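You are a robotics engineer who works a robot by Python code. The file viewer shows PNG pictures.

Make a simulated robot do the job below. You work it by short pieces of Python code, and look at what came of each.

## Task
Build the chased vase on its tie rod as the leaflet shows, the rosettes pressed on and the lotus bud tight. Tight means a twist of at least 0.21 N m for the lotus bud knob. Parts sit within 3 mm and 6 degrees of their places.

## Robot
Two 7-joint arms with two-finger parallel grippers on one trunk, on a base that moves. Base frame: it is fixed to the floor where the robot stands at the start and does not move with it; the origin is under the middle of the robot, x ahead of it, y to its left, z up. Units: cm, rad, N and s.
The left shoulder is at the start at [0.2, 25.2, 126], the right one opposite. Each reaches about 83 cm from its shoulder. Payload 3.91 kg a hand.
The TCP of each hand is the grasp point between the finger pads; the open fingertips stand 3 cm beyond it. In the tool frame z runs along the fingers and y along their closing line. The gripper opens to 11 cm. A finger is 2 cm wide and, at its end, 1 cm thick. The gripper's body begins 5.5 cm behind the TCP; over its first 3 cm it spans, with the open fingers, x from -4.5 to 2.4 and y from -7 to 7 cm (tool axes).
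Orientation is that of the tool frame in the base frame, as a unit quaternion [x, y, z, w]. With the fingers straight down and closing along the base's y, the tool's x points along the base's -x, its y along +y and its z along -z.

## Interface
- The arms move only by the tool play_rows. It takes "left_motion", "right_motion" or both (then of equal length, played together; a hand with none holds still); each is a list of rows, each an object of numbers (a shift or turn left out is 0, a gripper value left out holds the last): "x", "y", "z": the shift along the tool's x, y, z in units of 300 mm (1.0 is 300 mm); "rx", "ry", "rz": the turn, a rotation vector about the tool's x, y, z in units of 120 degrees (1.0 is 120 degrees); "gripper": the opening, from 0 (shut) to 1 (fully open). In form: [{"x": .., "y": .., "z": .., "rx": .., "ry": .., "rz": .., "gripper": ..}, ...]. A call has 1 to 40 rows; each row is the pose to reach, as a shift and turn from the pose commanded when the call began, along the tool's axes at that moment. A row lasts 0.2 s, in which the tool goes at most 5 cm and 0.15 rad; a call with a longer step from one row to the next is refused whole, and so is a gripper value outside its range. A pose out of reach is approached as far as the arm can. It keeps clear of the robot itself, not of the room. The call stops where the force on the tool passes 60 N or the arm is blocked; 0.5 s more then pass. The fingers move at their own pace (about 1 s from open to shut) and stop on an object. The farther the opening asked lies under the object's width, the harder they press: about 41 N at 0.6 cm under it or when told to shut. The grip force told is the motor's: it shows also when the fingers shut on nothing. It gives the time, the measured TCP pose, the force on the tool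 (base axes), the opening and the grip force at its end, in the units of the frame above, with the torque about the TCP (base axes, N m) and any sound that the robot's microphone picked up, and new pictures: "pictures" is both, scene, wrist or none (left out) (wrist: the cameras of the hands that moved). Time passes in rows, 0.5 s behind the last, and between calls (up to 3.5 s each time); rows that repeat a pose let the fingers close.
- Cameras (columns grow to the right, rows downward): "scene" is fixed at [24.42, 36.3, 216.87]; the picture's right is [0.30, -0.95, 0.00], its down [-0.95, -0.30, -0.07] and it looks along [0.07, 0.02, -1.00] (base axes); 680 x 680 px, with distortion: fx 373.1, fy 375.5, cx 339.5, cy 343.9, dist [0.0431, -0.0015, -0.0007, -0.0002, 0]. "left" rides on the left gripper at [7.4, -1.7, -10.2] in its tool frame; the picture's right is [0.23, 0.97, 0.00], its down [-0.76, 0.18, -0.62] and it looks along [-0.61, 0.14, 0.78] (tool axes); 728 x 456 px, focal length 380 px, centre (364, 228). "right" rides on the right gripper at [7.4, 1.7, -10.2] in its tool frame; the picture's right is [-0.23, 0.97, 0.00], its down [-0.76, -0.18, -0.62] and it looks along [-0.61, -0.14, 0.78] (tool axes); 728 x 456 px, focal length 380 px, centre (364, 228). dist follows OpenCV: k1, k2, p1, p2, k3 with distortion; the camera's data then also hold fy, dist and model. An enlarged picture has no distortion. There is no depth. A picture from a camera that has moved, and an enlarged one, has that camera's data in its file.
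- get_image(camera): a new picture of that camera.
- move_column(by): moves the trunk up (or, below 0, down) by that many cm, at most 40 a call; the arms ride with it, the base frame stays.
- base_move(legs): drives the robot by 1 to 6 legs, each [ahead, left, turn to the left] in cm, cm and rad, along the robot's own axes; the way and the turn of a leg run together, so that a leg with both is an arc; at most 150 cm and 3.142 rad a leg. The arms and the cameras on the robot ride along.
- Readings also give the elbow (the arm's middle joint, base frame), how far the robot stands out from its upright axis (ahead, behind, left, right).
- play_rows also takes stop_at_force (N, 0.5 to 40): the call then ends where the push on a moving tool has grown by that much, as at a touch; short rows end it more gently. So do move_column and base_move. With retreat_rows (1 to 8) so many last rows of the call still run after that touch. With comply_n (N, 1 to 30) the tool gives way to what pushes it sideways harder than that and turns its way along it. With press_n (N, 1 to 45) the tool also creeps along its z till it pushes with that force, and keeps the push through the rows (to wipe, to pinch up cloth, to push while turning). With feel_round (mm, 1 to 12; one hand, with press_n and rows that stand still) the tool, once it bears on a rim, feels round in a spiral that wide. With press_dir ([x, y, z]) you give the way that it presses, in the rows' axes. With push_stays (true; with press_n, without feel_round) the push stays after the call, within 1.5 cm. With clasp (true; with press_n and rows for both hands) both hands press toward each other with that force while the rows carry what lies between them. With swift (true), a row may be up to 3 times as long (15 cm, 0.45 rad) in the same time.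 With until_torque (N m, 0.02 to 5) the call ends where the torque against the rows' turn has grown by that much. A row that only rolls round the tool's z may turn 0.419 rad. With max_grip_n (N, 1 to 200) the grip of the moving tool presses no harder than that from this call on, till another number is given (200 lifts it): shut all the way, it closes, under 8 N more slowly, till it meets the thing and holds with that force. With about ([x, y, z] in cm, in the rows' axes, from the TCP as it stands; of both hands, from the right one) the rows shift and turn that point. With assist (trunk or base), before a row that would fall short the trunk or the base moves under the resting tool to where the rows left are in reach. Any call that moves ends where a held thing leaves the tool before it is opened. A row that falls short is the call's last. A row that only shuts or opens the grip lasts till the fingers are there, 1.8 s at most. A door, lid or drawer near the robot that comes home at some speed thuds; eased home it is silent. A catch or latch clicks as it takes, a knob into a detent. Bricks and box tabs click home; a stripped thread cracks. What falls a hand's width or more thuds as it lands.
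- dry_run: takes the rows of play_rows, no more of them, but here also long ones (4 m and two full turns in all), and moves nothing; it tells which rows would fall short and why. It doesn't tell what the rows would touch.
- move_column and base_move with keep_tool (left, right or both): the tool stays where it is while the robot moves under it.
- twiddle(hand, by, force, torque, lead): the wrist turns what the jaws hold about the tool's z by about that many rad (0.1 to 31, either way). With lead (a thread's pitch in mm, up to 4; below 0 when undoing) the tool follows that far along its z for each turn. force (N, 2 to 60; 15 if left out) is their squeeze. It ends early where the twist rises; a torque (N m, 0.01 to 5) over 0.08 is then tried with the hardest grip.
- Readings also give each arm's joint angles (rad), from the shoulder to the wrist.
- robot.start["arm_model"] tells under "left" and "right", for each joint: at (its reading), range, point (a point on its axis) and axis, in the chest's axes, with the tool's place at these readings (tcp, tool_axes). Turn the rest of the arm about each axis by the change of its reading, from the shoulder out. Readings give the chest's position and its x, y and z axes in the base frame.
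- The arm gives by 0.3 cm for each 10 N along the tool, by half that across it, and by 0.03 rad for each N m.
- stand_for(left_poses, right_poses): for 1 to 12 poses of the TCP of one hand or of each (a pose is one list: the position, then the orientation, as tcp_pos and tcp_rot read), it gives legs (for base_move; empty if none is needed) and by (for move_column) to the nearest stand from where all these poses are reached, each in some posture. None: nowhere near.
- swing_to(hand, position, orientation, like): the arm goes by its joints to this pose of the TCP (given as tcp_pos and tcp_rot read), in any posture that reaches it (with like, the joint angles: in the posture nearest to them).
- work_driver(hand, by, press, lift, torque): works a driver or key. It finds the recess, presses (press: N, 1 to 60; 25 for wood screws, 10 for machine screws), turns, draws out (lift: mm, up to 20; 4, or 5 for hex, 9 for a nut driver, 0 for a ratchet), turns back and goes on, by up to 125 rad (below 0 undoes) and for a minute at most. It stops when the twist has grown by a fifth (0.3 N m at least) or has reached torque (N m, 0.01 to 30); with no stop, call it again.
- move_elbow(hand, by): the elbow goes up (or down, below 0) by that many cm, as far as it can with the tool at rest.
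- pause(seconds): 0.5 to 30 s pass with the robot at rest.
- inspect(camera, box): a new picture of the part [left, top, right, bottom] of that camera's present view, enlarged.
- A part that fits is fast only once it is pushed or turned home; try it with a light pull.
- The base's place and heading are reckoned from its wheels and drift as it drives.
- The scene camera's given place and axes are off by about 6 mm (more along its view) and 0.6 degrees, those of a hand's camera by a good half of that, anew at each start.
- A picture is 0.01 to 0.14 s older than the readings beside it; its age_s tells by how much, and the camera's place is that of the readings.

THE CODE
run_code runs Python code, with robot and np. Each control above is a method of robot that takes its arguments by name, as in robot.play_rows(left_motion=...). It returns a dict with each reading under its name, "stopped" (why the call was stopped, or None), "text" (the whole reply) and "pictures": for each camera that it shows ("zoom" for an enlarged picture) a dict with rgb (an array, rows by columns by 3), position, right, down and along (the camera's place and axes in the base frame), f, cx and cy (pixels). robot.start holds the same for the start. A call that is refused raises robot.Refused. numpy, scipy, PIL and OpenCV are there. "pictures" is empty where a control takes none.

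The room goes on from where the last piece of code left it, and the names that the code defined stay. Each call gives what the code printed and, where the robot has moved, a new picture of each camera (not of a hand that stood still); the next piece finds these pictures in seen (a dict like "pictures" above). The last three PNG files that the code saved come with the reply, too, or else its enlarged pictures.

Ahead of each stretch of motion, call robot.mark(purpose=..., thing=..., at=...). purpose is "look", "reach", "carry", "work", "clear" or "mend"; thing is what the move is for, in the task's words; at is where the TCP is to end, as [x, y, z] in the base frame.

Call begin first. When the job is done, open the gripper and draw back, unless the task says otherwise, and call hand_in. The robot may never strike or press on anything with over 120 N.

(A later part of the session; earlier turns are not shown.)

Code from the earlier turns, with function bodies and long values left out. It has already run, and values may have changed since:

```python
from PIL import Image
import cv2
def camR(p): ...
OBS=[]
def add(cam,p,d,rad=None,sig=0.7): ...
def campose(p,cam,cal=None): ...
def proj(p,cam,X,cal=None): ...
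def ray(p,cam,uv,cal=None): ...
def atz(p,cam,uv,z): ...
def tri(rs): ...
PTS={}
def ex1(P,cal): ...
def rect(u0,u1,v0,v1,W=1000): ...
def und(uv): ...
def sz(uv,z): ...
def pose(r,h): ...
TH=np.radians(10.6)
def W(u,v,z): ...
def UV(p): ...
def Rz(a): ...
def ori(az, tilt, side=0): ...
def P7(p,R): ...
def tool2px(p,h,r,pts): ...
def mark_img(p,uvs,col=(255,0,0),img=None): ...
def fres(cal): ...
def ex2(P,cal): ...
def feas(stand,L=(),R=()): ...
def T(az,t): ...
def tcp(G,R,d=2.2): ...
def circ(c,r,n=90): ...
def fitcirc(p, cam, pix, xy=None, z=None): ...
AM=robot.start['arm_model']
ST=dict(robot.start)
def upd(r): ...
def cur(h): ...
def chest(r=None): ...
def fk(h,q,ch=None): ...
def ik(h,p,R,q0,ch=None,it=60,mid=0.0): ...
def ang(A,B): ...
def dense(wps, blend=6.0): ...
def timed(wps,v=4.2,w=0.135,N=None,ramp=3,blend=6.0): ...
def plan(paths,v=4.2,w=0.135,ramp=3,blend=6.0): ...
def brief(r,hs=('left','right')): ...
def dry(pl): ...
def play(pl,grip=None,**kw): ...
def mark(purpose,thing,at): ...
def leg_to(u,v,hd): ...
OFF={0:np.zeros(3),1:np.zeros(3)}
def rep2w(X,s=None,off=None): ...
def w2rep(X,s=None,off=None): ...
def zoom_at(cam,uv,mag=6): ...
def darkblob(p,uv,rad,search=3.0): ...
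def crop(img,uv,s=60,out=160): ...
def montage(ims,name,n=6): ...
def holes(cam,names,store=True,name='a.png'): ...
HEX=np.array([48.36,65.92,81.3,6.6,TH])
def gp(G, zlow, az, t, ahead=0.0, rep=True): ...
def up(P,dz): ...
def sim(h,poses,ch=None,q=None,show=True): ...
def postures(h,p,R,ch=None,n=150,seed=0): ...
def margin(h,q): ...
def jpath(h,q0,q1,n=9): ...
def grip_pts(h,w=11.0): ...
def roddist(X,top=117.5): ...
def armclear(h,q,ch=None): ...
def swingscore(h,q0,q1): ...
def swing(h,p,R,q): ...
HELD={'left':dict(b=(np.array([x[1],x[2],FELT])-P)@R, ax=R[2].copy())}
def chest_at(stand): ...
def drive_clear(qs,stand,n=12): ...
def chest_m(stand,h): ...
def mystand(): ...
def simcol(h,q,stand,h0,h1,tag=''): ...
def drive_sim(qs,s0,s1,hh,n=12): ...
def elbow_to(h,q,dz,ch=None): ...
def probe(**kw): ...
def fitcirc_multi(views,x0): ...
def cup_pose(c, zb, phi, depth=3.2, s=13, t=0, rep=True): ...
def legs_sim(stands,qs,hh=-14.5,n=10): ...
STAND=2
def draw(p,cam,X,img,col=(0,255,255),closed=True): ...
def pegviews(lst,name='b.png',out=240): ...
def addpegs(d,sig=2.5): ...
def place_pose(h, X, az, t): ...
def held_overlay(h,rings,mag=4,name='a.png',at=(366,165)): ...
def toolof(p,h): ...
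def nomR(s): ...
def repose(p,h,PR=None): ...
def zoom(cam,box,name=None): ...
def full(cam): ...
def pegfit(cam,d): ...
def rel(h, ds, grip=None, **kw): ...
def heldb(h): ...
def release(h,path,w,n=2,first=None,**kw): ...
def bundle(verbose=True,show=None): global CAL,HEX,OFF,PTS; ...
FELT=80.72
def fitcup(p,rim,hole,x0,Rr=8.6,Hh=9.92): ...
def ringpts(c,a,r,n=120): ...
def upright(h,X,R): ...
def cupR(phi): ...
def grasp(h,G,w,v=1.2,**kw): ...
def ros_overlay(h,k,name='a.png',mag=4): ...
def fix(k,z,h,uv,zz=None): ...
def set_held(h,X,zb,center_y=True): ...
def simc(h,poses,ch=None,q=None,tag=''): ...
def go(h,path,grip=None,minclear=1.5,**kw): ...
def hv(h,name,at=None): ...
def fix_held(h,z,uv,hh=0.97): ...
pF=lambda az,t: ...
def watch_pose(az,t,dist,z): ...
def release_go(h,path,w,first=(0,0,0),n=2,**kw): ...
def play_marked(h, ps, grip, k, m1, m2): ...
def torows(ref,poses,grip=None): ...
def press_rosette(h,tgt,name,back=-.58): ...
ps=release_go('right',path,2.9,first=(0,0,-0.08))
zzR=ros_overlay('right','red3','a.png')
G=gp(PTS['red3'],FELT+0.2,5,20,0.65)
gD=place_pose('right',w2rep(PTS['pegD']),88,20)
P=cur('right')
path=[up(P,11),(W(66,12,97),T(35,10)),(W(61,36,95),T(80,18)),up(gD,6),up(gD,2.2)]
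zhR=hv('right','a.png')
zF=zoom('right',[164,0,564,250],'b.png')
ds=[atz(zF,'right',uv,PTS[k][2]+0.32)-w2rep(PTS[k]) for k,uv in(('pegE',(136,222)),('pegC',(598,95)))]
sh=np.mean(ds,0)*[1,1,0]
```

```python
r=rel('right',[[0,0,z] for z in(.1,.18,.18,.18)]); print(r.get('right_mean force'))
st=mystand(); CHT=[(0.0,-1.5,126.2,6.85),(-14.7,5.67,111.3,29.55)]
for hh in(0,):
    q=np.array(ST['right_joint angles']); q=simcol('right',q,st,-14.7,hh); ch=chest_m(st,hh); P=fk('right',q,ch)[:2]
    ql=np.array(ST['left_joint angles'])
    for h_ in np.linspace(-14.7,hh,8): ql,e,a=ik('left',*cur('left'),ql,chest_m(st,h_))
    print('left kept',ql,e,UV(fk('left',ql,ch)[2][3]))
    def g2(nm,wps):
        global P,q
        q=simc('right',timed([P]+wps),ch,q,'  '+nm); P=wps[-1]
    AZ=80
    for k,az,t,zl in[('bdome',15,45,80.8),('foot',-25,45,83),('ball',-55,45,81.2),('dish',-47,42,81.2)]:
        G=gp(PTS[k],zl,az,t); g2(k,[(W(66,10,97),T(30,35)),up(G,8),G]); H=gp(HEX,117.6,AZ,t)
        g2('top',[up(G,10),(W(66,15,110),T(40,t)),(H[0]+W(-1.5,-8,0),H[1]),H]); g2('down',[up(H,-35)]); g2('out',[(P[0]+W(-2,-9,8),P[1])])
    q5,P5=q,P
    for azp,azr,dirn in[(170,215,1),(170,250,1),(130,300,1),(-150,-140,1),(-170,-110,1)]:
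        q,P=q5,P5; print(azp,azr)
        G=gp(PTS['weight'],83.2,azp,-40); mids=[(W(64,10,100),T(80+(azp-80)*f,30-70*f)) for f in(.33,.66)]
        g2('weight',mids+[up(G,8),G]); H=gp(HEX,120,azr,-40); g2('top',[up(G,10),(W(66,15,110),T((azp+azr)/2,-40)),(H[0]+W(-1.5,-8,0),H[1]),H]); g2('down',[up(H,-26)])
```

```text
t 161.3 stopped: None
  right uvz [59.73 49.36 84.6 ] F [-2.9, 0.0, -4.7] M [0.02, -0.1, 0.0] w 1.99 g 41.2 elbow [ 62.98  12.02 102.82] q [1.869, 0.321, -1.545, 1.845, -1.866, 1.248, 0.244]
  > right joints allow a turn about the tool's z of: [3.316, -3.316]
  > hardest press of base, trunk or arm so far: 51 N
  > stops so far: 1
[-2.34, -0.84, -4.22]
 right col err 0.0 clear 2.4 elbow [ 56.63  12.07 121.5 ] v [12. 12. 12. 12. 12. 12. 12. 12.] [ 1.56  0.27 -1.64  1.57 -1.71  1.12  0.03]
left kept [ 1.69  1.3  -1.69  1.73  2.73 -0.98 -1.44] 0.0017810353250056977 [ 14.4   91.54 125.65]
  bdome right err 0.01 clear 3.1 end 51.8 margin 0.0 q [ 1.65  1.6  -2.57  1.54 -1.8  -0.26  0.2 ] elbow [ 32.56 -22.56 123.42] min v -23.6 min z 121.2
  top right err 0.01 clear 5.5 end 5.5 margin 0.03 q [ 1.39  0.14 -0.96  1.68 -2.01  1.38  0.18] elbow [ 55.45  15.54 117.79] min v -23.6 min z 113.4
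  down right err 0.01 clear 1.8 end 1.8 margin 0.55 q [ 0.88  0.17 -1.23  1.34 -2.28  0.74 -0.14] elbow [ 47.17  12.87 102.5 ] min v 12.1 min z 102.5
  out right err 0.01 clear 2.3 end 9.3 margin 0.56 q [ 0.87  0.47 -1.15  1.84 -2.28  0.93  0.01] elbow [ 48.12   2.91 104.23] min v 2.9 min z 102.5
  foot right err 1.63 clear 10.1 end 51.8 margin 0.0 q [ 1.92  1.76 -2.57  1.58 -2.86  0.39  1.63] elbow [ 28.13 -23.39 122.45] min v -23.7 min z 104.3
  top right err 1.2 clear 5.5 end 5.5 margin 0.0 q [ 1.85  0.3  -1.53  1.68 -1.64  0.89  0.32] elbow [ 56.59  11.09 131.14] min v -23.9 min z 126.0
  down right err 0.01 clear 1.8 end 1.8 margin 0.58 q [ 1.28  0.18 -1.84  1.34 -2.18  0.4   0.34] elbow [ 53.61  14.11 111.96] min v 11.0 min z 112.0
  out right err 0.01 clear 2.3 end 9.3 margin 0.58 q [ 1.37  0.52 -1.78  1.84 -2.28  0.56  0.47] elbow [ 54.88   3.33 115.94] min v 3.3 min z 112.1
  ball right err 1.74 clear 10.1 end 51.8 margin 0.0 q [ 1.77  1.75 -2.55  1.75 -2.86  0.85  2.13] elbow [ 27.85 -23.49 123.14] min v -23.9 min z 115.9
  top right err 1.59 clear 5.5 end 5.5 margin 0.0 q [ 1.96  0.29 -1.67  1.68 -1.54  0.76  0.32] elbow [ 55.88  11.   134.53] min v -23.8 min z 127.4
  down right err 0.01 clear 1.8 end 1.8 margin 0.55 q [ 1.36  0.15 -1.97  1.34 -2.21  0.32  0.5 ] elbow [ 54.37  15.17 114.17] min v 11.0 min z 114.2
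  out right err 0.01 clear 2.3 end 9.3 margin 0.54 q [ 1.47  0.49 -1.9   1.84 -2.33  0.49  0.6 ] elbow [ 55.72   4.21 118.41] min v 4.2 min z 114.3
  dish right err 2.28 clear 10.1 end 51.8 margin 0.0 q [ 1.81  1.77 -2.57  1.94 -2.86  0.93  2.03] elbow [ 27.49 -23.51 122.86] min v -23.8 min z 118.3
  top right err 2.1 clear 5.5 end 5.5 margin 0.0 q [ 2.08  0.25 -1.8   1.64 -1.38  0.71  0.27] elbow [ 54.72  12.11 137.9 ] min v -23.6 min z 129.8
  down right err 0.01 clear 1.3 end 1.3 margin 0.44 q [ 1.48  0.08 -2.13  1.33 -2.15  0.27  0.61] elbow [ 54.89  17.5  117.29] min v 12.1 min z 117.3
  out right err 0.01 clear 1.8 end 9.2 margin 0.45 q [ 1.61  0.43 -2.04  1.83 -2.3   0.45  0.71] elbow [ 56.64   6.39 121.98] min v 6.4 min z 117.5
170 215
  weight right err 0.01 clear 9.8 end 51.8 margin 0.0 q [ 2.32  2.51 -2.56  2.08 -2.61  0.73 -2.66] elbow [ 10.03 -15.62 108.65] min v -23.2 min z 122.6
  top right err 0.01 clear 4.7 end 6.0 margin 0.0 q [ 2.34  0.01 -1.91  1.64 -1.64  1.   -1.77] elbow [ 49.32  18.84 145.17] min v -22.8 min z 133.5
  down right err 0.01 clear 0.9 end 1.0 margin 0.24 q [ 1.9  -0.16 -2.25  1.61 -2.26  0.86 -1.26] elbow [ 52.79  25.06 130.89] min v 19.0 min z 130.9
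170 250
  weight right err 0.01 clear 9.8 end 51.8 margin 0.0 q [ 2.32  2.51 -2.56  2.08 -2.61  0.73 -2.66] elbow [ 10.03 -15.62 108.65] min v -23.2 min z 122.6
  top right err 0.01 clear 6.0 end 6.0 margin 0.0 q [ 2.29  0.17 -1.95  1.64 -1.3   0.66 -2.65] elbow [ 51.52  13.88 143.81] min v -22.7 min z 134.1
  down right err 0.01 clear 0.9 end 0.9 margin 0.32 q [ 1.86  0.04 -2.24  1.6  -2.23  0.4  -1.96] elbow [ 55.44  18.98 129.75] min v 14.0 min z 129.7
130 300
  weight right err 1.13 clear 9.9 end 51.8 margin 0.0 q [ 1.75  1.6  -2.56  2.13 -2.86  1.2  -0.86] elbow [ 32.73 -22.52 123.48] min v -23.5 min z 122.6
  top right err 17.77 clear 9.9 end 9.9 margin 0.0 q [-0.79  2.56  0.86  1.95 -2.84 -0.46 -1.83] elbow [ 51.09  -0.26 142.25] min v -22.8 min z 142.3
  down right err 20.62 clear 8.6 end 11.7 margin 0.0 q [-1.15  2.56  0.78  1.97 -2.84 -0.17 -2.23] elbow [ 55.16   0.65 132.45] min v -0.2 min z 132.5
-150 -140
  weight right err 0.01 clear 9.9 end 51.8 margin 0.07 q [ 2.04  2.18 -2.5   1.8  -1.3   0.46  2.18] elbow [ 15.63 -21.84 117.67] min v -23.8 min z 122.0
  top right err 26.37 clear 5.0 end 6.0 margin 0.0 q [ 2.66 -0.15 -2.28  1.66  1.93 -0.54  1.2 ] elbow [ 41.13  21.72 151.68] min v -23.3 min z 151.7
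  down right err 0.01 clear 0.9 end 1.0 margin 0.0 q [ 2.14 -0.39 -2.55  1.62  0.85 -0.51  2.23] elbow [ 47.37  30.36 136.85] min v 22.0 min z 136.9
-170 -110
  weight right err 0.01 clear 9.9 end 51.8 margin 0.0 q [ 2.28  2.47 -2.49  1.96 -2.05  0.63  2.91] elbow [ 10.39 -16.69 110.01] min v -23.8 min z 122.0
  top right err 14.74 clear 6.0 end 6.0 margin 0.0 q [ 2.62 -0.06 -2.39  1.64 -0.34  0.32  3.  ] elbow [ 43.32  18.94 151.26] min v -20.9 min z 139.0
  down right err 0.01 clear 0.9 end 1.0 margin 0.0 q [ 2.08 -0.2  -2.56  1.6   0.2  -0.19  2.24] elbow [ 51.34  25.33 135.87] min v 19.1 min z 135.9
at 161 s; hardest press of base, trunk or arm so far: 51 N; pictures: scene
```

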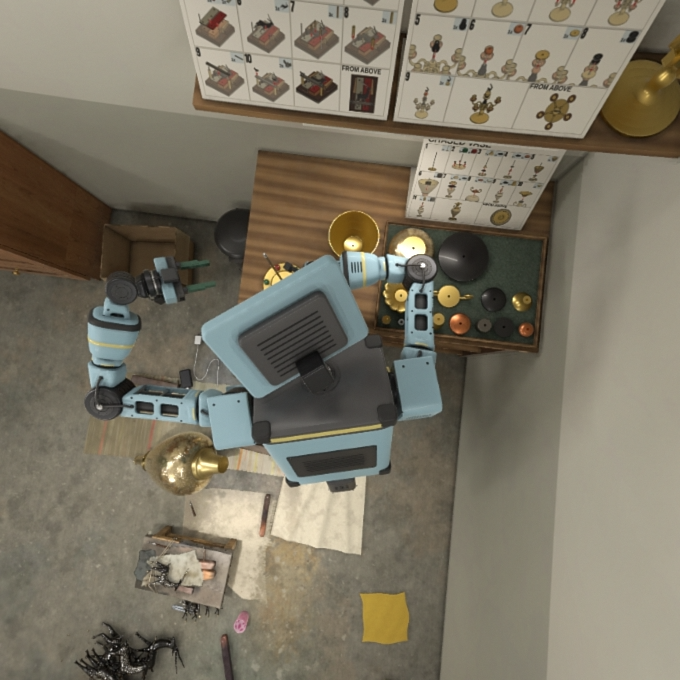

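```python
def seq(hh,de,AZ=85,wt=(170,235)):
    global P,q
    print('== trunk',hh,'elbow',de)
    q=np.array(ST['right_joint angles'])
    if hh>-14: q=simcol('right',q,st,-14.7,hh)
    ch=chest_m(st,hh)
    if de: q=elbow_to('right',q,de,ch)
    P=fk('right',q,ch)[:2]
    def g2(nm,wps,show=True):
        global P,q
        ps=timed([P]+wps); Q=[]; w=0
        for p,R in ps: q,e,a=ik('right',p,R,q,ch); Q.append(q); w=max(w,e+10*a)
        Q=np.array(Q); P=wps[-1]
        if show: print('  ',nm,'err %.1f margin %.2f minJ6 %.2f maxstep %.2f'%(w,min(margin('right',x) for x in Q),np.abs(Q[:,5]).min(),np.abs(np.diff(Q,axis=0)).max()),q,UV(fk('right',q,ch)[2][3]).round(0))
    for k,az,t,zl in[('bdome',15,45,80.8),('foot',-25,45,83),('ball',-55,45,81.2),('dish',-47,42,81.2)]:
        G=gp(PTS[k],zl,az,t); g2(k,[(W(69,10,97),T(30,30)),up(G,8),G]); H=gp(HEX,117.6,AZ,t)
        g2('top',[up(G,10),(W(69,12,106),T(30,35)),(H[0]+W(-1,-8,0),H[1]),H]); g2('down',[up(H,-35)],False); g2('out',[(P[0]+W(-1,-9,8),P[1])],False)
    azp,azr=wt; G=gp(PTS['weight'],83.2,azp,-40); mids=[(W(66,v,100),T(AZ+(azp-AZ)*f,30-70*f)) for f,v in((.33,20),(.66,0))]
    g2('weight',mids+[up(G,8),G]); H=gp(HEX,120,azr,-40); g2('top',[up(G,10),(W(68,15,110),T((azp+azr)/2,-30)),(H[0]+W(-1.5,-8,0),H[1]),H]); g2('down',[up(H,-26)])
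seq(-14.7,0); seq(-7,-8); seq(0,-18)
```

```text
== trunk -14.7 elbow 0
   bdome err 0.0 margin 0.15 minJ6 0.44 maxstep 0.18 [ 2.08  2.21 -1.99  1.95 -1.32  0.44 -0.55] [ 20. -21. 109.]
   top err 0.0 margin 0.16 minJ6 0.46 maxstep 0.17 [ 2.23  0.17 -0.99  1.66 -1.61  1.4   0.31] [ 63.  16. 117.]
   foot err 0.0 margin 0.10 minJ6 0.50 maxstep 0.13 [ 1.88  2.16 -1.84  1.94 -2.35  0.5   1.  ] [ 22. -21. 113.]
   top err 0.0 margin 0.15 minJ6 0.51 maxstep 0.19 [ 2.15  0.11 -0.89  1.66 -1.69  1.5   0.3 ] [ 63.  18. 114.]
   ball err 0.0 margin 0.02 minJ6 0.83 maxstep 0.14 [ 1.79  2.26 -1.92  2.15 -2.73  0.86  1.74] [ 19. -20. 115.]
   top err 0.0 margin 0.00 minJ6 0.82 maxstep 0.38 [ 2.08  0.06 -0.8   1.66 -1.77  1.6   0.28] [ 63.  20. 112.]
   dish err 0.9 margin 0.00 minJ6 0.71 maxstep 0.17 [ 1.51  2.22 -1.81  2.35 -2.84  0.86  1.95] [ 23. -20. 119.]
   top err 14.3 margin 0.00 minJ6 0.31 maxstep 0.54 [-0.24  2.57  1.3   1.82 -1.08  0.66  0.3 ] [ 54.   1. 131.]
   weight err 0.8 margin 0.01 minJ6 0.87 maxstep 0.31 [-0.54  0.39  1.17  2.43 -2.12  1.12 -2.98] [ 10. -10.  95.]
   top err 20.4 margin 0.00 minJ6 0.95 maxstep 0.49 [-0.35  2.56  1.63  1.83 -1.51  1.1  -2.04] [ 56.   2. 130.]
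   down err 20.2 margin 0.00 minJ6 1.10 maxstep 0.11 [-1.05  2.56  1.63  2.13 -2.11  1.27 -1.89] [ 63.   4. 111.]
== trunk -7 elbow -8
 right col err 0.0 clear 2.4 elbow [ 59.77  11.78 113.02] v [12. 12. 12. 12. 12. 12. 12. 12.] [ 1.71  0.3  -1.6   1.71 -1.79  1.17  0.14]
   bdome err 0.0 margin 0.29 minJ6 0.09 maxstep 0.19 [ 0.86  1.83 -1.59  1.77 -1.83 -0.25  0.25] [ 32. -22. 123.]
   top err 15.5 margin 0.00 minJ6 0.03 maxstep 0.40 [-0.96  2.57  1.67  1.8  -1.55  0.88  0.41] [ 58.   2. 128.]
   foot err 1.9 margin 0.00 minJ6 0.41 maxstep 0.13 [-0.67  0.92  0.79  1.78 -2.45  0.69  0.68] [ 20. -20. 106.]
   top err 14.4 margin 0.00 minJ6 0.70 maxstep 0.32 [-1.09  2.57  1.8   1.81 -1.62  1.    0.41] [ 59.   3. 124.]
   ball err 1.9 margin 0.00 minJ6 0.41 maxstep 0.13 [-0.77  0.79  0.77  1.98 -2.85  1.02  1.35] [ 15. -18. 106.]
   top err 14.4 margin 0.00 minJ6 0.64 maxstep 0.22 [-0.69  2.57  1.33  1.82 -1.36  0.64  0.38] [ 55.   2. 134.]
   dish err 1.8 margin 0.00 minJ6 0.41 maxstep 0.17 [-0.65  0.64  0.72  2.17 -2.86  1.13  1.14] [ 13. -15. 102.]
   top err 16.7 margin 0.00 minJ6 0.78 maxstep 0.15 [-0.79  2.57  1.45  1.78 -1.4   0.79  0.39] [ 56.   2. 132.]
   weight err 2.4 margin 0.00 minJ6 0.47 maxstep 0.27 [-0.71  0.49  0.86  2.28 -2.39  0.91 -2.86] [  9. -13. 102.]
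   top err 20.5 margin 0.00 minJ6 0.80 maxstep 0.40 [-0.71  2.57  1.5   1.88 -1.65  1.08 -2.01] [ 55.   2. 134.]
   down err 20.4 margin 0.00 minJ6 0.77 maxstep 0.21 [-1.15  2.57  1.27  2.14 -2.29  0.77 -1.99] [ 59.   3. 121.]
== trunk 0 elbow -18
 right col err 0.0 clear 2.4 elbow [ 56.63  12.07 121.5 ] v [12. 12. 12. 12. 12. 12. 12. 12.] [ 1.56  0.27 -1.64  1.57 -1.71  1.12  0.03]
   bdome err 0.0 margin 0.17 minJ6 1.02 maxstep 0.12 [-0.21  0.48  0.75  1.54 -2.02  1.02 -0.83] [21. -9. 98.]
   top err 0.0 margin 0.21 minJ6 1.04 maxstep 0.14 [ 1.19 -0.05 -0.65  1.64 -2.18  1.63 -0.07] [ 52.  21. 112.]
   foot err 0.0 margin 0.31 minJ6 0.75 maxstep 0.17 [-0.36  0.7   0.61  1.56 -2.56  0.75  0.34] [ 20. -15. 103.]
   top err 0.0 margin 0.31 minJ6 0.77 maxstep 0.27 [ 1.31  0.08 -0.83  1.64 -2.03  1.47  0.02] [ 54.  17. 115.]
   ball err 1.7 margin 0.00 minJ6 0.76 maxstep 0.52 [ 1.77  1.75 -2.55  1.75 -2.86  0.85  2.13] [ 28. -23. 123.]
   top err 1.5 margin 0.00 minJ6 0.72 maxstep 0.24 [ 1.98  0.29 -1.7   1.64 -1.39  0.73  0.13] [ 56.  11. 135.]
   dish err 2.3 margin 0.00 minJ6 0.39 maxstep 0.38 [ 1.81  1.77 -2.57  1.94 -2.86  0.93  2.03] [ 27. -24. 123.]
   top err 2.1 margin 0.00 minJ6 0.64 maxstep 0.27 [ 2.08  0.25 -1.82  1.6  -1.24  0.69  0.07] [ 55.  12. 138.]
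   weight err 0.0 margin 0.00 minJ6 0.20 maxstep 0.42 [ 2.32  2.51 -2.56  2.08 -2.61  0.72 -2.66] [ 10. -16. 109.]
   top err 0.0 margin 0.00 minJ6 0.74 maxstep 0.22 [ 2.32  0.12 -1.94  1.68 -1.53  0.77 -2.19] [ 51.  15. 145.]
   down err 0.0 margin 0.35 minJ6 0.63 maxstep 0.13 [ 1.85 -0.01 -2.21  1.64 -2.35  0.64 -1.61] [ 55.  21. 130.]
at 161 s; hardest press of base, trunk or arm so far: 51 N; pictures: none, as the robot has not moved
```

```python
def ikrow(h,p,R,q,ch=None):
    lo,hi=np.array(AM[h]['range']).T
    P,Rt,pts,axs=fk(h,q,ch); J=np.vstack([np.cross(axs,P-pts).T/30,axs.T]); n=np.linalg.svd(J)[2][-1]
    g=np.maximum(0,0.45-(q-lo))-np.maximum(0,0.45-(hi-q))
    return ik(h,p,R,np.clip(q+n*np.clip(0.5*(n@g),-.08,.08),lo,hi),ch,it=12)
def seq(stand,hh,de,AZ=85,wt=(170,235),verbose=False):
    q=np.array(ST['right_joint angles']); P=cur('right')
    for t in np.linspace(0,1,6)[1:]:
        ch=chest_m(np.array(st)*(1-t)+np.array(stand)*t,-14.7+(hh+14.7)*t); P=(cur('right')[0]+W(-1,-8,12)*t,P[1]); q=ik('right',*P,q,ch)[0]
    if de: q=elbow_to('right',q,de,ch)
    S={'q':q,'P':P}; log=[]
    def g2(nm,wps):
        ps=timed([S['P']]+wps); Q=[]; w=0; ev=99
        for p,R in ps:
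            S['q'],e,a=ikrow('right',p,R,S['q'],ch); Q.append(S['q']); w=max(w,e+10*a); ev=min(ev,UV(fk('right',S['q'],ch)[2][3])[1])
        Q=np.array(Q); S['P']=wps[-1]; log.append((nm,w,min(margin('right',x) for x in Q),np.abs(Q[:,5]).min(),Q[:,1].min(),Q[:,1].max(),ev))
        if verbose: print('  ',nm,np.round(log[-1][1:],2),S['q'],UV(fk('right',S['q'],ch)[2][3]).round(0))
    for k,az,t,zl in[('bdome',15,45,80.8),('foot',-25,45,83),('ball',-55,45,81.2),('dish',-47,42,81.2)]:
        G=gp(PTS[k],zl,az,t); g2(k,[(W(69,10,97),T(30,30)),up(G,8),G]); H=gp(HEX,117.6,AZ,t)
        g2('top',[up(G,10),(W(69,12,106),T(30,35)),(H[0]+W(-1,-8,0),H[1]),H]); g2('down',[up(H,-35)]); g2('out',[(S['P'][0]+W(-1,-9,8),S['P'][1])])
    A=np.array([l[1:] for l in log]); print(stand,hh,de,'err %.1f margin %.2f minJ6 %.2f J2 %.2f..%.2f elbow v %.0f'%(A[:,0].max(),A[:,1].min(),A[:,2].min(),A[:,3].min(),A[:,4].max(),A[:,5].min()),'endq',S['q'])
import time; t0=time.time()
for stand in[st,(17,33,4),(14,30,6)]:
    for hh,de in((-14.7,0),(-7,-6),(0,-18)):
        seq(tuple(np.round(stand,1).tolist()),hh,de)
print(time.time()-t0)
```

```text
(16.8, 33.8, 14.6) -14.7 0 err 1.9 margin 0.00 minJ6 0.42 J2 0.11..2.41 elbow v -22 endq [ 1.66  0.54 -1.21  2.17 -2.02  1.18  0.3 ]
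(16.8, 33.8, 14.6) -7 -6 err 0.1 margin 0.00 minJ6 0.04 J2 0.11..2.50 elbow v -23 endq [ 1.93  0.5  -1.97  1.99 -2.05  0.52  0.51]
(16.8, 33.8, 14.6) 0 -18 err 22.9 margin 0.00 minJ6 0.01 J2 0.09..2.57 elbow v -24 endq [ 1.61  0.43 -2.04  1.76 -2.04  0.38  0.38]
(17, 33, 4) -14.7 0 err 0.3 margin 0.00 minJ6 0.29 J2 -0.05..2.06 elbow v -25 endq [ 1.99  0.33 -1.55  1.97 -1.86  0.88  0.29]
(17, 33, 4) -7 -6 err 0.2 margin 0.00 minJ6 0.06 J2 -0.08..1.88 elbow v -25 endq [ 1.73  0.3  -1.73  1.8  -1.87  0.68  0.16]
(17, 33, 4) 0 -18 err 1.1 margin 0.00 minJ6 0.37 J2 -0.15..1.68 elbow v -25 endq [ 1.49  0.23 -1.87  1.57 -1.75  0.5  -0.04]
(14, 30, 6) -14.7 0 err 0.0 margin 0.01 minJ6 0.28 J2 -0.10..2.00 elbow v -28 endq [ 2.01  0.29 -1.57  1.84 -1.79  0.85  0.22]
(14, 30, 6) -7 -6 err 0.0 margin 0.01 minJ6 0.10 J2 -0.12..1.82 elbow v -28 endq [ 1.52  0.25 -1.46  1.65 -1.9   0.88 -0.02]
(14, 30, 6) 0 -18 err 0.5 margin 0.00 minJ6 0.41 J2 -0.22..1.62 elbow v -28 endq [ 1.52  0.16 -1.9   1.4  -1.56  0.47 -0.18]
21.023064851760864
at 161 s; hardest press of base, trunk or arm so far: 51 N; pictures: none, as the robot has not moved
```

```python
P=cur('right'); AZ=85
for k,az,t,zl in[('bdome',15,45,80.8),('foot',-25,45,83),('ball',-55,45,81.2),('ball',-45,45,81.2),('dish',-47,42,81.2)]:
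    G=gp(PTS[k],zl,az,t); H=gp(HEX,117.6,AZ,t)
    ps=timed([P,up(P,7),(W(69,10,97),T(30,30)),up(G,8),(G[0],G[1],0),up(G,10),(W(69,12,106),T(30,35)),(H[0]+W(-1,-8,0),H[1]),(H[0],H[1],0),up(H,-35)]); print(k,az,len(ps),end=' '); d=dry({'right':ps})
```

```text
bdome 15 53 every row is in reach
foot -25 57 every row is in reach
ball -55 60 every row is in reach
ball -45 59 every row is in reach
dish -47 58 right hand would fall short: row 12, 13, 14, 21, 22, 23, 24 (row 12: joint 4 at its end (1 is at the shoulder); short by 1.2 cm and 0.052 rad; another posture of the arm reaches the last pose; with assist the robot looks for a place from which the rows are in reach)
at 161 s; hardest press of base, trunk or arm so far: 51 N; pictures: scene
```

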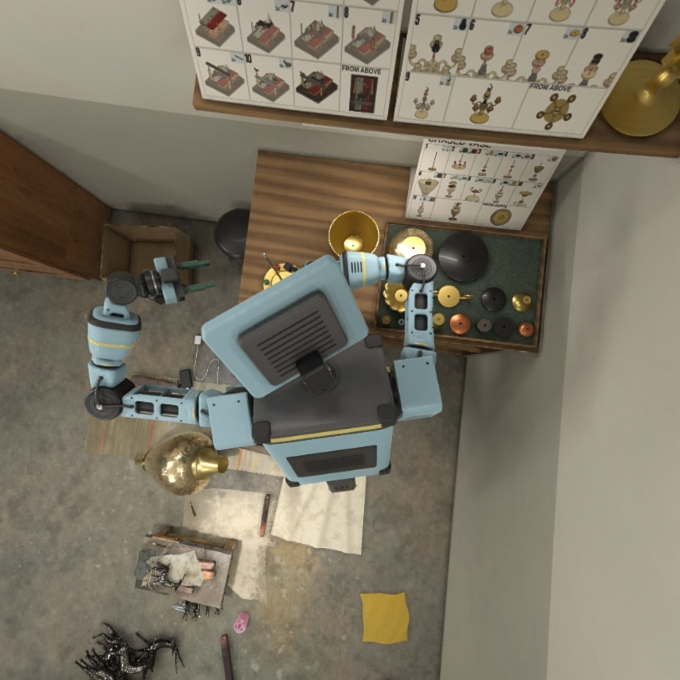

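```python
bundle(show=['bdome','foot','ball','dish','rodtop'])
G=gp(PTS['bdome'],FELT+0.05,15,45); P=cur('right')
path=[up(P,7),(W(62,36,96),T(70,24)),(W(69,10,97),T(30,30)),up(G,9),up(G,3)]
ps=release_go('right',path,3.2,first=(0,0,-0.18))
mark('reach','black domed disc (foot ring)',G[0]); r=play({'right':ps},{'right':[3.2]*7+[10.2]*(len(ps)-7)})
def disc_overlay(h,k,rings,name='a.png',box=(114,0,614,313)):
    z=zoom(h,list(box)); im=np.clip(z['rgb']*1.4,0,255).astype(np.uint8); X=w2rep(PTS[k])
    for rr,dz in rings: draw(z,h,circ(X+[0,0,dz],rr),im)
    Image.fromarray(im).save(name); return z
o=holes('right',['bdome'],name='b.png'); zz=disc_overlay('right','bdome',[(.44,0),(4.42,-.5)])
```

```text
scene [ 0.02 -0.13  1.72] [-0.09 -0.57  0.25] sd [0.23 0.24 0.13] [0.1 0.1 0.1]
left [-0.18 -0.08  0.29] [-0.15  0.21  0.18] sd [0.03 0.03 0.04] [0.1  0.09 0.07]
right [-0.25  0.04 -0.1 ] [-0.08  0.15  0.06] sd [0.03 0.03 0.04] [0.11 0.09 0.06]
off {0: ([0.0, 0.0], 0.0), 1: ([-0.24, -0.15], 0.0), 2: ([-0.04, -0.56], -0.25)} hex [59.75 55.92 81.8 ] 6.576 10.67
ball [ 53.02 -31.41  82.82] [0.13 0.13 0.14]
bdome [ 62.6  -19.47  81.7 ] [0.12 0.11 0.09]
dish [ 53.07 -23.61  81.83] [0.12 0.11 0.14]
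foot [ 63.03 -29.78  83.98] [0.13 0.12 0.1 ]
rodtop [ 59.72  55.96 116.49] [0.14 0.12 0.1 ]
rms 0.26 pose rms 0.04 []
 right err 0.01 clear 2.0 end 45.7 margin 0.15 q [ 2.06  2.25 -1.87  1.98 -1.32  0.53 -0.51] elbow [ 19.38 -20.03 109.54] min v -21.8 min z 102.6
every row is in reach
t 166.7 stopped: None
  right uvz [ 61.71 -19.35  86.32] F [0.5, 0.6, -0.6] M [0.0, 0.0, 0.01] w 10.18 g 0.0 elbow [ 19.   -19.96 108.4 ] q [2.115, 2.25, -1.894, 1.972, -1.333, 0.559, -0.511]
  > right joints allow a turn about the tool's z of: [5.585, -2.443]
  > hardest press of base, trunk or arm so far: 51 N
  > stops so far: 1
at 167 s; hardest press of base, trunk or arm so far: 51 N; pictures: scene, right, b.png, a.png
```

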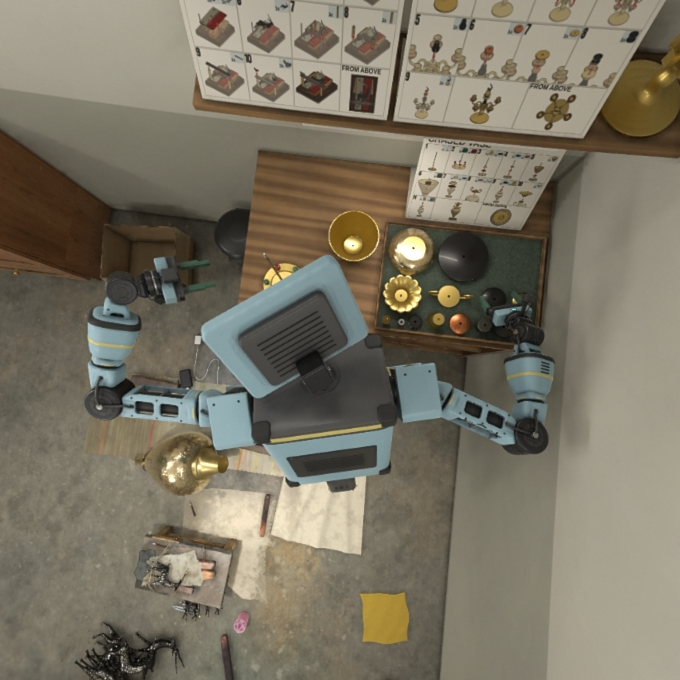

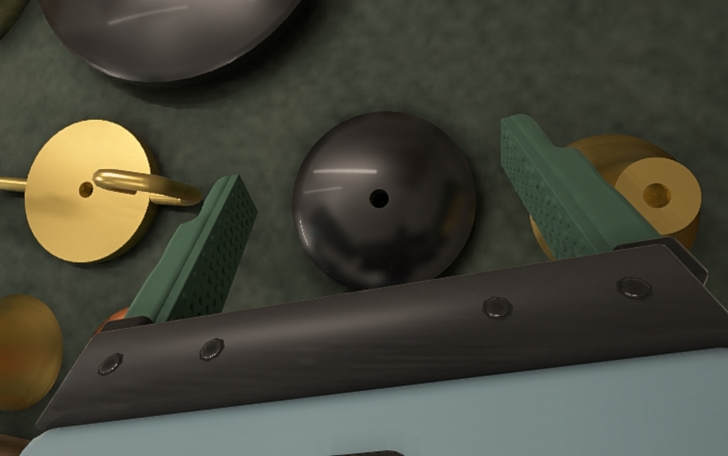

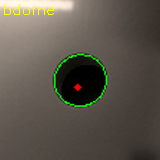

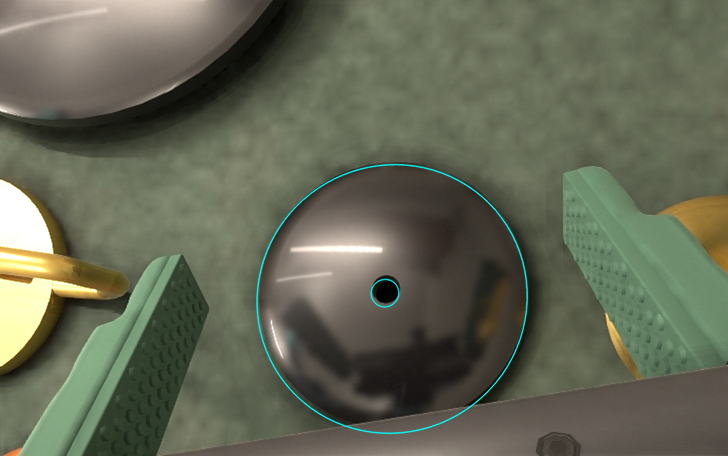

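```python
def seenxy(o,k,h='right'): z,c=o[k]; X=rep2w(atz(z,h,c,PTS[k][2])); print(k,'seen',UV(X),'model',UV(PTS[k])); return X
def lowc(h): P,R=cur(h); return min((P+R@[s,0,3])[2] for s in(-1,1))
X=seenxy(o,'bdome'); G=gp(X,FELT,15,45); P=cur('right')
ps=timed([P,up(G,1.2),up(G,0.4)],v=0.7,ramp=0)+[up(G,z) for z in(.2,0,-.2,-.4)]
mark('reach','black domed disc (foot ring)',G[0]); r=play({'right':ps},stop_at_force=2); print('low corner',lowc('right'))
r=rel('right',[[0,0,0.04]]*2,grip=[10.2,0]); print('low corner',lowc('right'))
def hold_hole(h,hz,thick,name='a.png',rings=(),rad_px=None,guess=None):
    # the part still rests on the felt: its hole's top is at height hz
    f=full(h); P,R=cur(h); Xg=(P+R@[-1,0,3])*[1,1,0]+[0,0,hz] if guess is None else guess
    z=zoom_at(h,proj(f,h,Xg),4); q=proj(z,h,Xg); c,e=darkblob(z,q,0.44*z['f']/((Xg-z['position'])@z['along']),search=2)
    X=atz(z,h,c,hz); HELD[h]=dict(b=(X-[0,0,thick]-P)@R,ax=R[2].copy(),th=thick); print('held',HELD[h]['b'],'hole dia',np.array(e[1])*((X-z['position'])@z['along'])/z['f'])
    im=np.clip(z['rgb']*1.5,0,255).astype(np.uint8); cv2.ellipse(im,e,(0,255,0),1); Image.fromarray(im).save(name); return z,c
zz,c=hold_hole('right',PTS['bdome'][2],PTS['bdome'][2]-FELT)
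```

```text
bdome seen [ 62.72 -19.51  81.7 ] model [ 62.6  -19.47  81.7 ]
t 169.0 stopped: stopped in row 8 (right hand): the force on the tool changed by as much as was asked; the commanded pose now lies on the row's line, as far along as the tool got
  right uvz [ 61.77 -19.35  83.73] F [0.3, 0.2, 0.2] M [-0.02, -0.02, -0.06] w 10.18 g 0.1 elbow [ 20.16 -20.15 107.98] q [2.131, 2.22, -1.981, 1.941, -1.342, 0.499, -0.534]
  > right joints allow a turn about the tool's z of: [5.76, -2.443]
  > hardest press of base, trunk or arm so far: 51 N
  > stops so far: 1
  > stopped in row 8 (right hand): the force on the tool changed by as much as was asked; the commanded pose now lies on the row's line, as far along as the tool got
low corner 80.89708481183467
t 170.1 stopped: None
  right uvz [ 61.71 -19.33  83.84] F [0.3, -0.5, 0.2] M [0.02, -0.07, -0.02] w 8.64 g 40.7 elbow [ 19.89 -20.16 108.14] q [2.129, 2.224, -1.977, 1.944, -1.34, 0.501, -0.538]
  > right joints allow a turn about the tool's z of: [5.76, -2.443]
  > hardest press of base, trunk or arm so far: 51 N
  > stops so far: 1
low corner 81.00456388809144
held [-1.17 -0.02  3.23] hole dia [0.88 0.9 ]
at 170 s; hardest press of base, trunk or arm so far: 51 N; pictures: scene, right, a.png
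```

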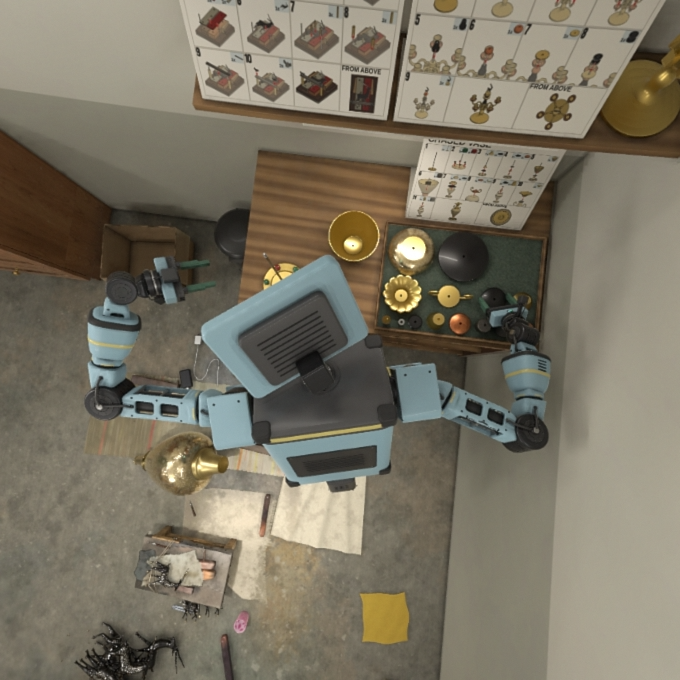

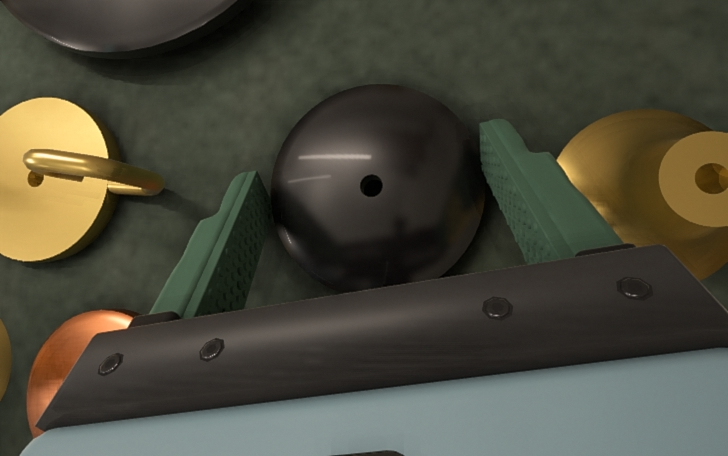

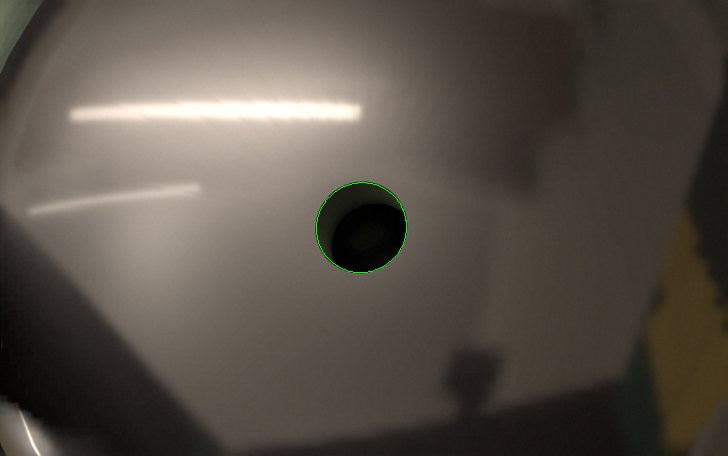

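```python
ims=[]
for uv in((271,210),(484,172)):
    z=zoom_at('right',uv,6); im=np.clip(z['rgb'].astype(float)**0.7*6.5,0,255).astype(np.uint8); P,R=cur('right'); b=heldb('right')
    draw(z,'right',circ(b+[0,0,0.5],4.42,300),im); draw(z,'right',circ(b,4.42,300),im,(255,255,0))
    im=mark_img(z,proj(z,'right',P+np.array([[-1,-4.32,3],[-1,4.32,3]])@R.T),img=im); ims.append(im)
Image.fromarray(np.hstack(ims)).save('a.png')
```

```text
at 170 s; hardest press of base, trunk or arm so far: 51 N; pictures: a.png
```

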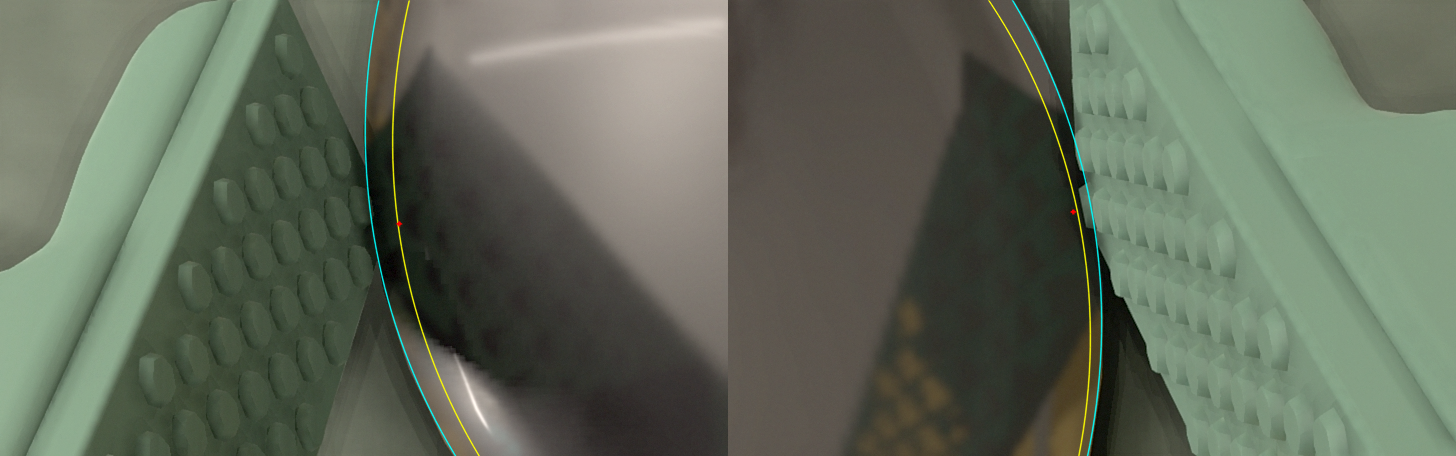

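```python
AZ=85
def rodtop(): return w2rep(PTS['rodtop'])
def dirv(az): return Rz(np.radians(az)+TH-OFF[STAND][2])@[1.,0,0]
H=place_pose('right',rodtop()+[0,0,0.8],AZ,45); H0=(H[0]-dirv(AZ)*6.5,H[1]); P=cur('right')
path=[up(P,10),(W(70,12,106),T(35,38)),(H[0]-dirv(AZ)*14+W(2,0,0),H[1]),H0]
mark('carry','black domed disc (foot ring)',H[0]); r=go('right',path,v=3.6,w=0.11)
f=full('right'); ztR=zoom_at('right',proj(f,'right',rodtop()),6); im=ztR['rgb'].copy(); draw(ztR,'right',circ(rodtop(),0.3),im); Image.fromarray(im).save('a.png')
def hole_now(h,name='b.png',upd_=True):
    P,R=cur(h); a=R@HELD[h]['ax']; Xg=P+R@HELD[h]['b']+a*HELD[h]['th']; f=full(h); z=zoom_at(h,proj(f,h,Xg),5); q=proj(z,h,Xg)
    im=np.clip(z['rgb']*1.5,0,255).astype(np.uint8); draw(z,h,ringpts(Xg,a,0.445),im); draw(z,h,ringpts(Xg-a*HELD[h]['th'],a,0.445),im,(255,255,0)); draw(z,h,circ(rodtop(),0.3),im,(255,0,0))
    if name: Image.fromarray(im).save(name)
    return z,im
zz,im=hole_now('right')
def side(name='c.png',mag=4):
    f=full('left'); z=zoom_at('left',proj(f,'left',rodtop()+[0,0,0.6]),mag); im=np.clip(z['rgb'].astype(float)**0.75*4.5,0,255).astype(np.uint8)
    P,R=cur('right'); a=R@HELD['right']['ax']; draw(z,'left',ringpts(heldb('right'),a,0.445),im,(255,255,0)); draw(z,'left',circ(rodtop(),0.3),im,(255,0,0))
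    if name: Image.fromarray(im).save(name)
    return z,im
zs_,im=side(mag=2.5)
```

```text
right err 0.01 clear 7.6 end 7.6 margin 0.19 q [ 2.29  0.38 -1.03  1.84 -1.45  1.35  0.33] elbow [ 62.86   9.5  117.63] min v -21.8 min z 110.6
every row is in reach
t 176.0 stopped: None
  right uvz [ 59.17  48.7  120.25] F [0.5, -0.7, -1.3] M [-0.04, -0.02, 0.0] w 8.64 g 40.7 elbow [ 62.59   9.45 118.23] q [2.316, 0.396, -1.063, 1.834, -1.431, 1.328, 0.332]
  > right joints allow a turn about the tool's z of: [2.967, -3.316]
  > hardest press of base, trunk or arm so far: 51 N
  > stops so far: 1
at 176 s; hardest press of base, trunk or arm so far: 51 N; pictures: scene, right, a.png, b.png, c.png
```

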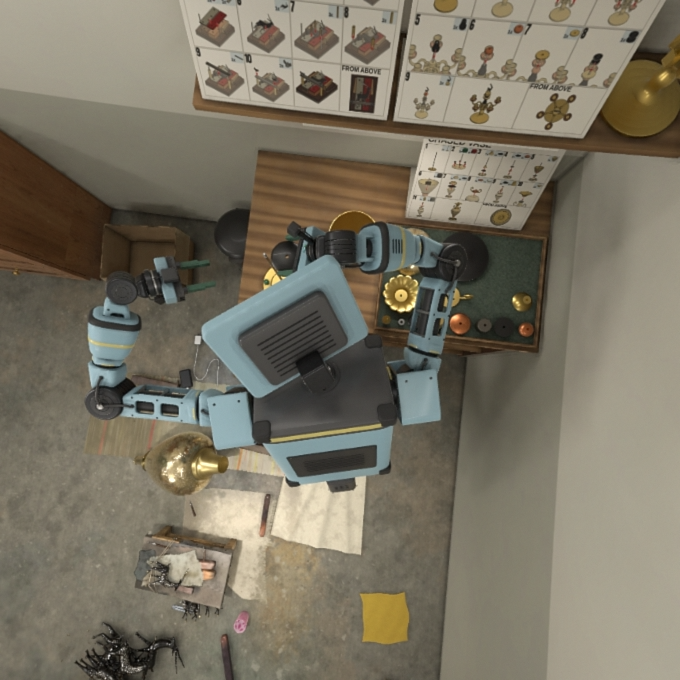

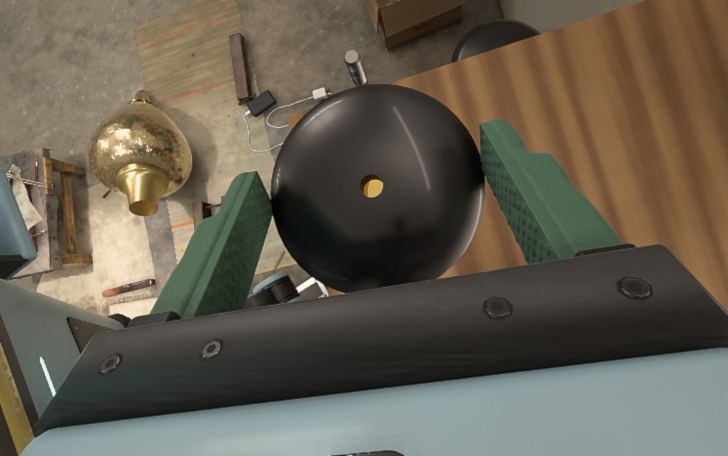

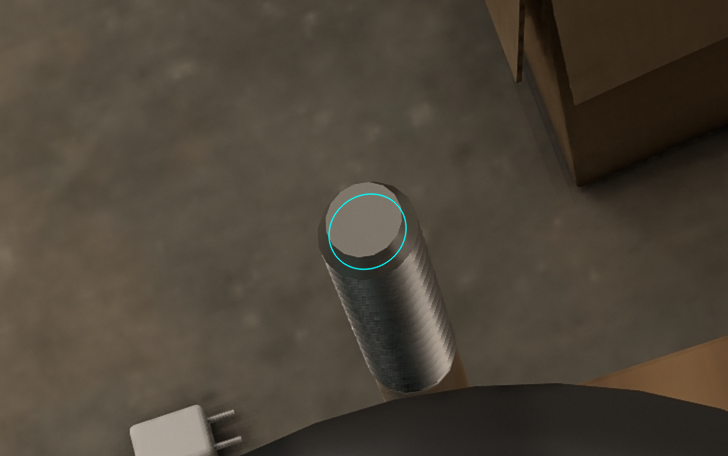

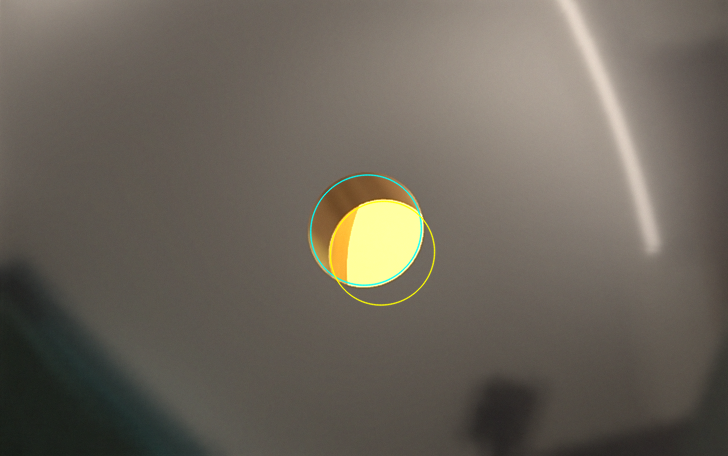

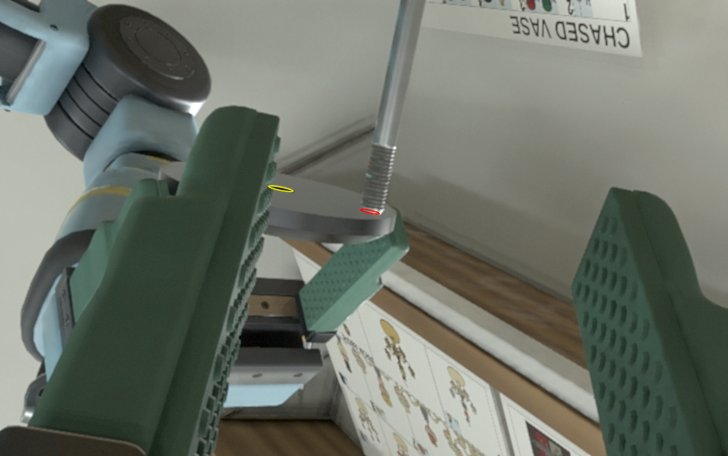

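```python
OBS.append(('right',ztR,'rodtop',np.array([364,219.5]),1.5))
RT=atz(ztR,'right',(364,219.5),PTS['rodtop'][2]); print(UV(RT),UV(rodtop()))
fix_held('right',zz,(366,231),HELD['right']['th'])
H=place_pose('right',RT+[0,0,0.55],AZ,45)
pl=plan({'right':[H]},v=1.8,ramp=2); mark('carry','black domed disc (foot ring)',H[0]); r=play(pl)
print('hole - tip',UV(heldb('right')-RT),'axis',np.degrees(cur('right')[1]@HELD['right']['ax'])[:2])
zz,im=hole_now('right'); zs_,im=side(mag=6)
```

```text
[ 59.73  56.6  116.49] [ 59.73  56.51 116.49]
right held [-1.18 -0.02  3.22]
t 177.6 stopped: None
  right uvz [ 59.72  55.14 120.1 ] F [0.3, 0.8, -1.2] M [-0.04, 0.01, -0.03] w 8.64 g 41.1 elbow [ 62.39  14.83 119.04] q [2.339, 0.223, -1.117, 1.655, -1.499, 1.297, 0.304]
  > right joints allow a turn about the tool's z of: [2.618, -3.316]
  > hardest press of base, trunk or arm so far: 51 N
  > stops so far: 1
hole - tip [ 0.1  -0.04  0.48] axis [-0.4   0.16]
at 178 s; hardest press of base, trunk or arm so far: 51 N; pictures: scene, right, b.png, c.png
```

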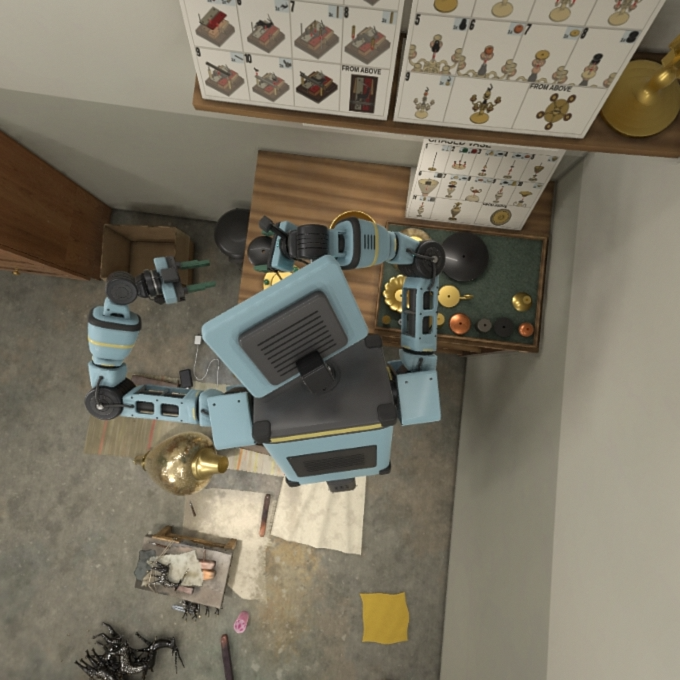

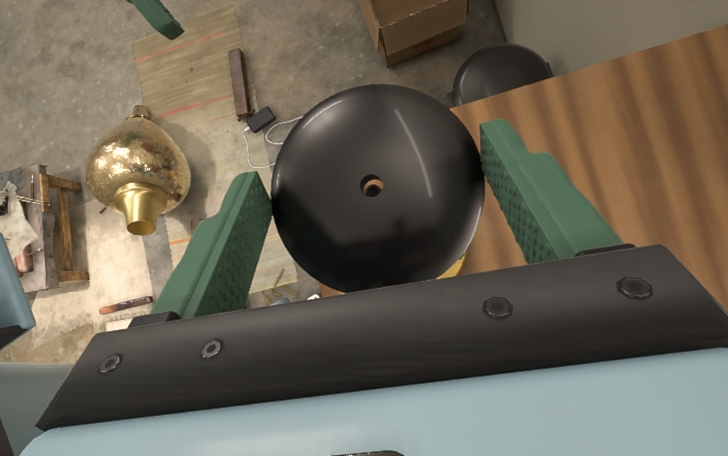

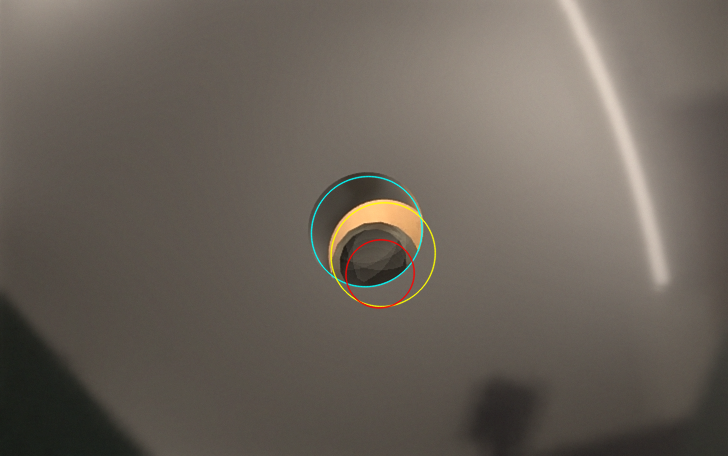

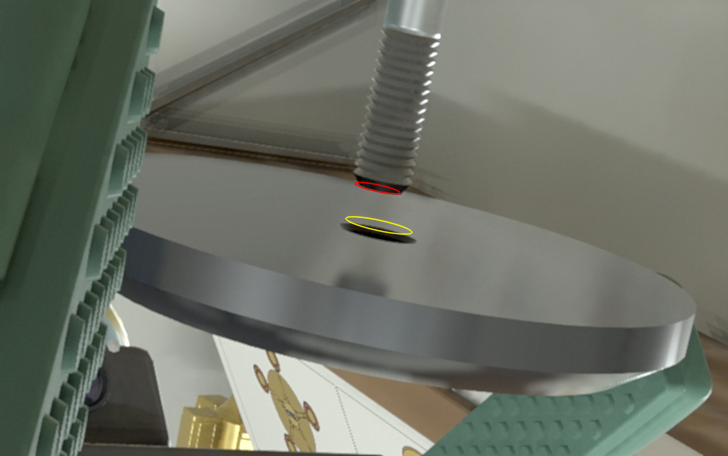

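```python
import inspect as _ins
print(HELD, RT, UV(RT), PTS['rodtop'])
```

```text
{'left': {'b': array([0.04, 0.  , 3.6 ]), 'ax': array([-0.24, -0.  , -0.97])}, 'right': {'b': array([-1.18, -0.02,  3.22]), 'ax': array([ 0.7 , -0.  , -0.71]), 'th': np.float64(0.9784589667076062)}, 'cup': {'b': array([-0.35,  4.91, 11.59]), 'ax': array([-0.02,  0.3 , -0.95])}} [ 48.3   66.62 116.49] [ 59.73  56.6  116.49] [ 48.41  65.99 116.49]
at 178 s; hardest press of base, trunk or arm so far: 51 N; pictures: none, as the robot has not moved
```

```python
z,im=hole_now('right','b.png')
z2,im2=side('c.png',5)
print(UV(heldb('right')),UV(RT),UV(rodtop()))
Image.fromarray(full('right')['rgb']).save('a.png')
```

```text
[ 59.83  56.56 116.97] [ 59.73  56.6  116.49] [ 59.73  56.51 116.49]
at 178 s; hardest press of base, trunk or arm so far: 51 N; pictures: b.png, c.png, a.png
```

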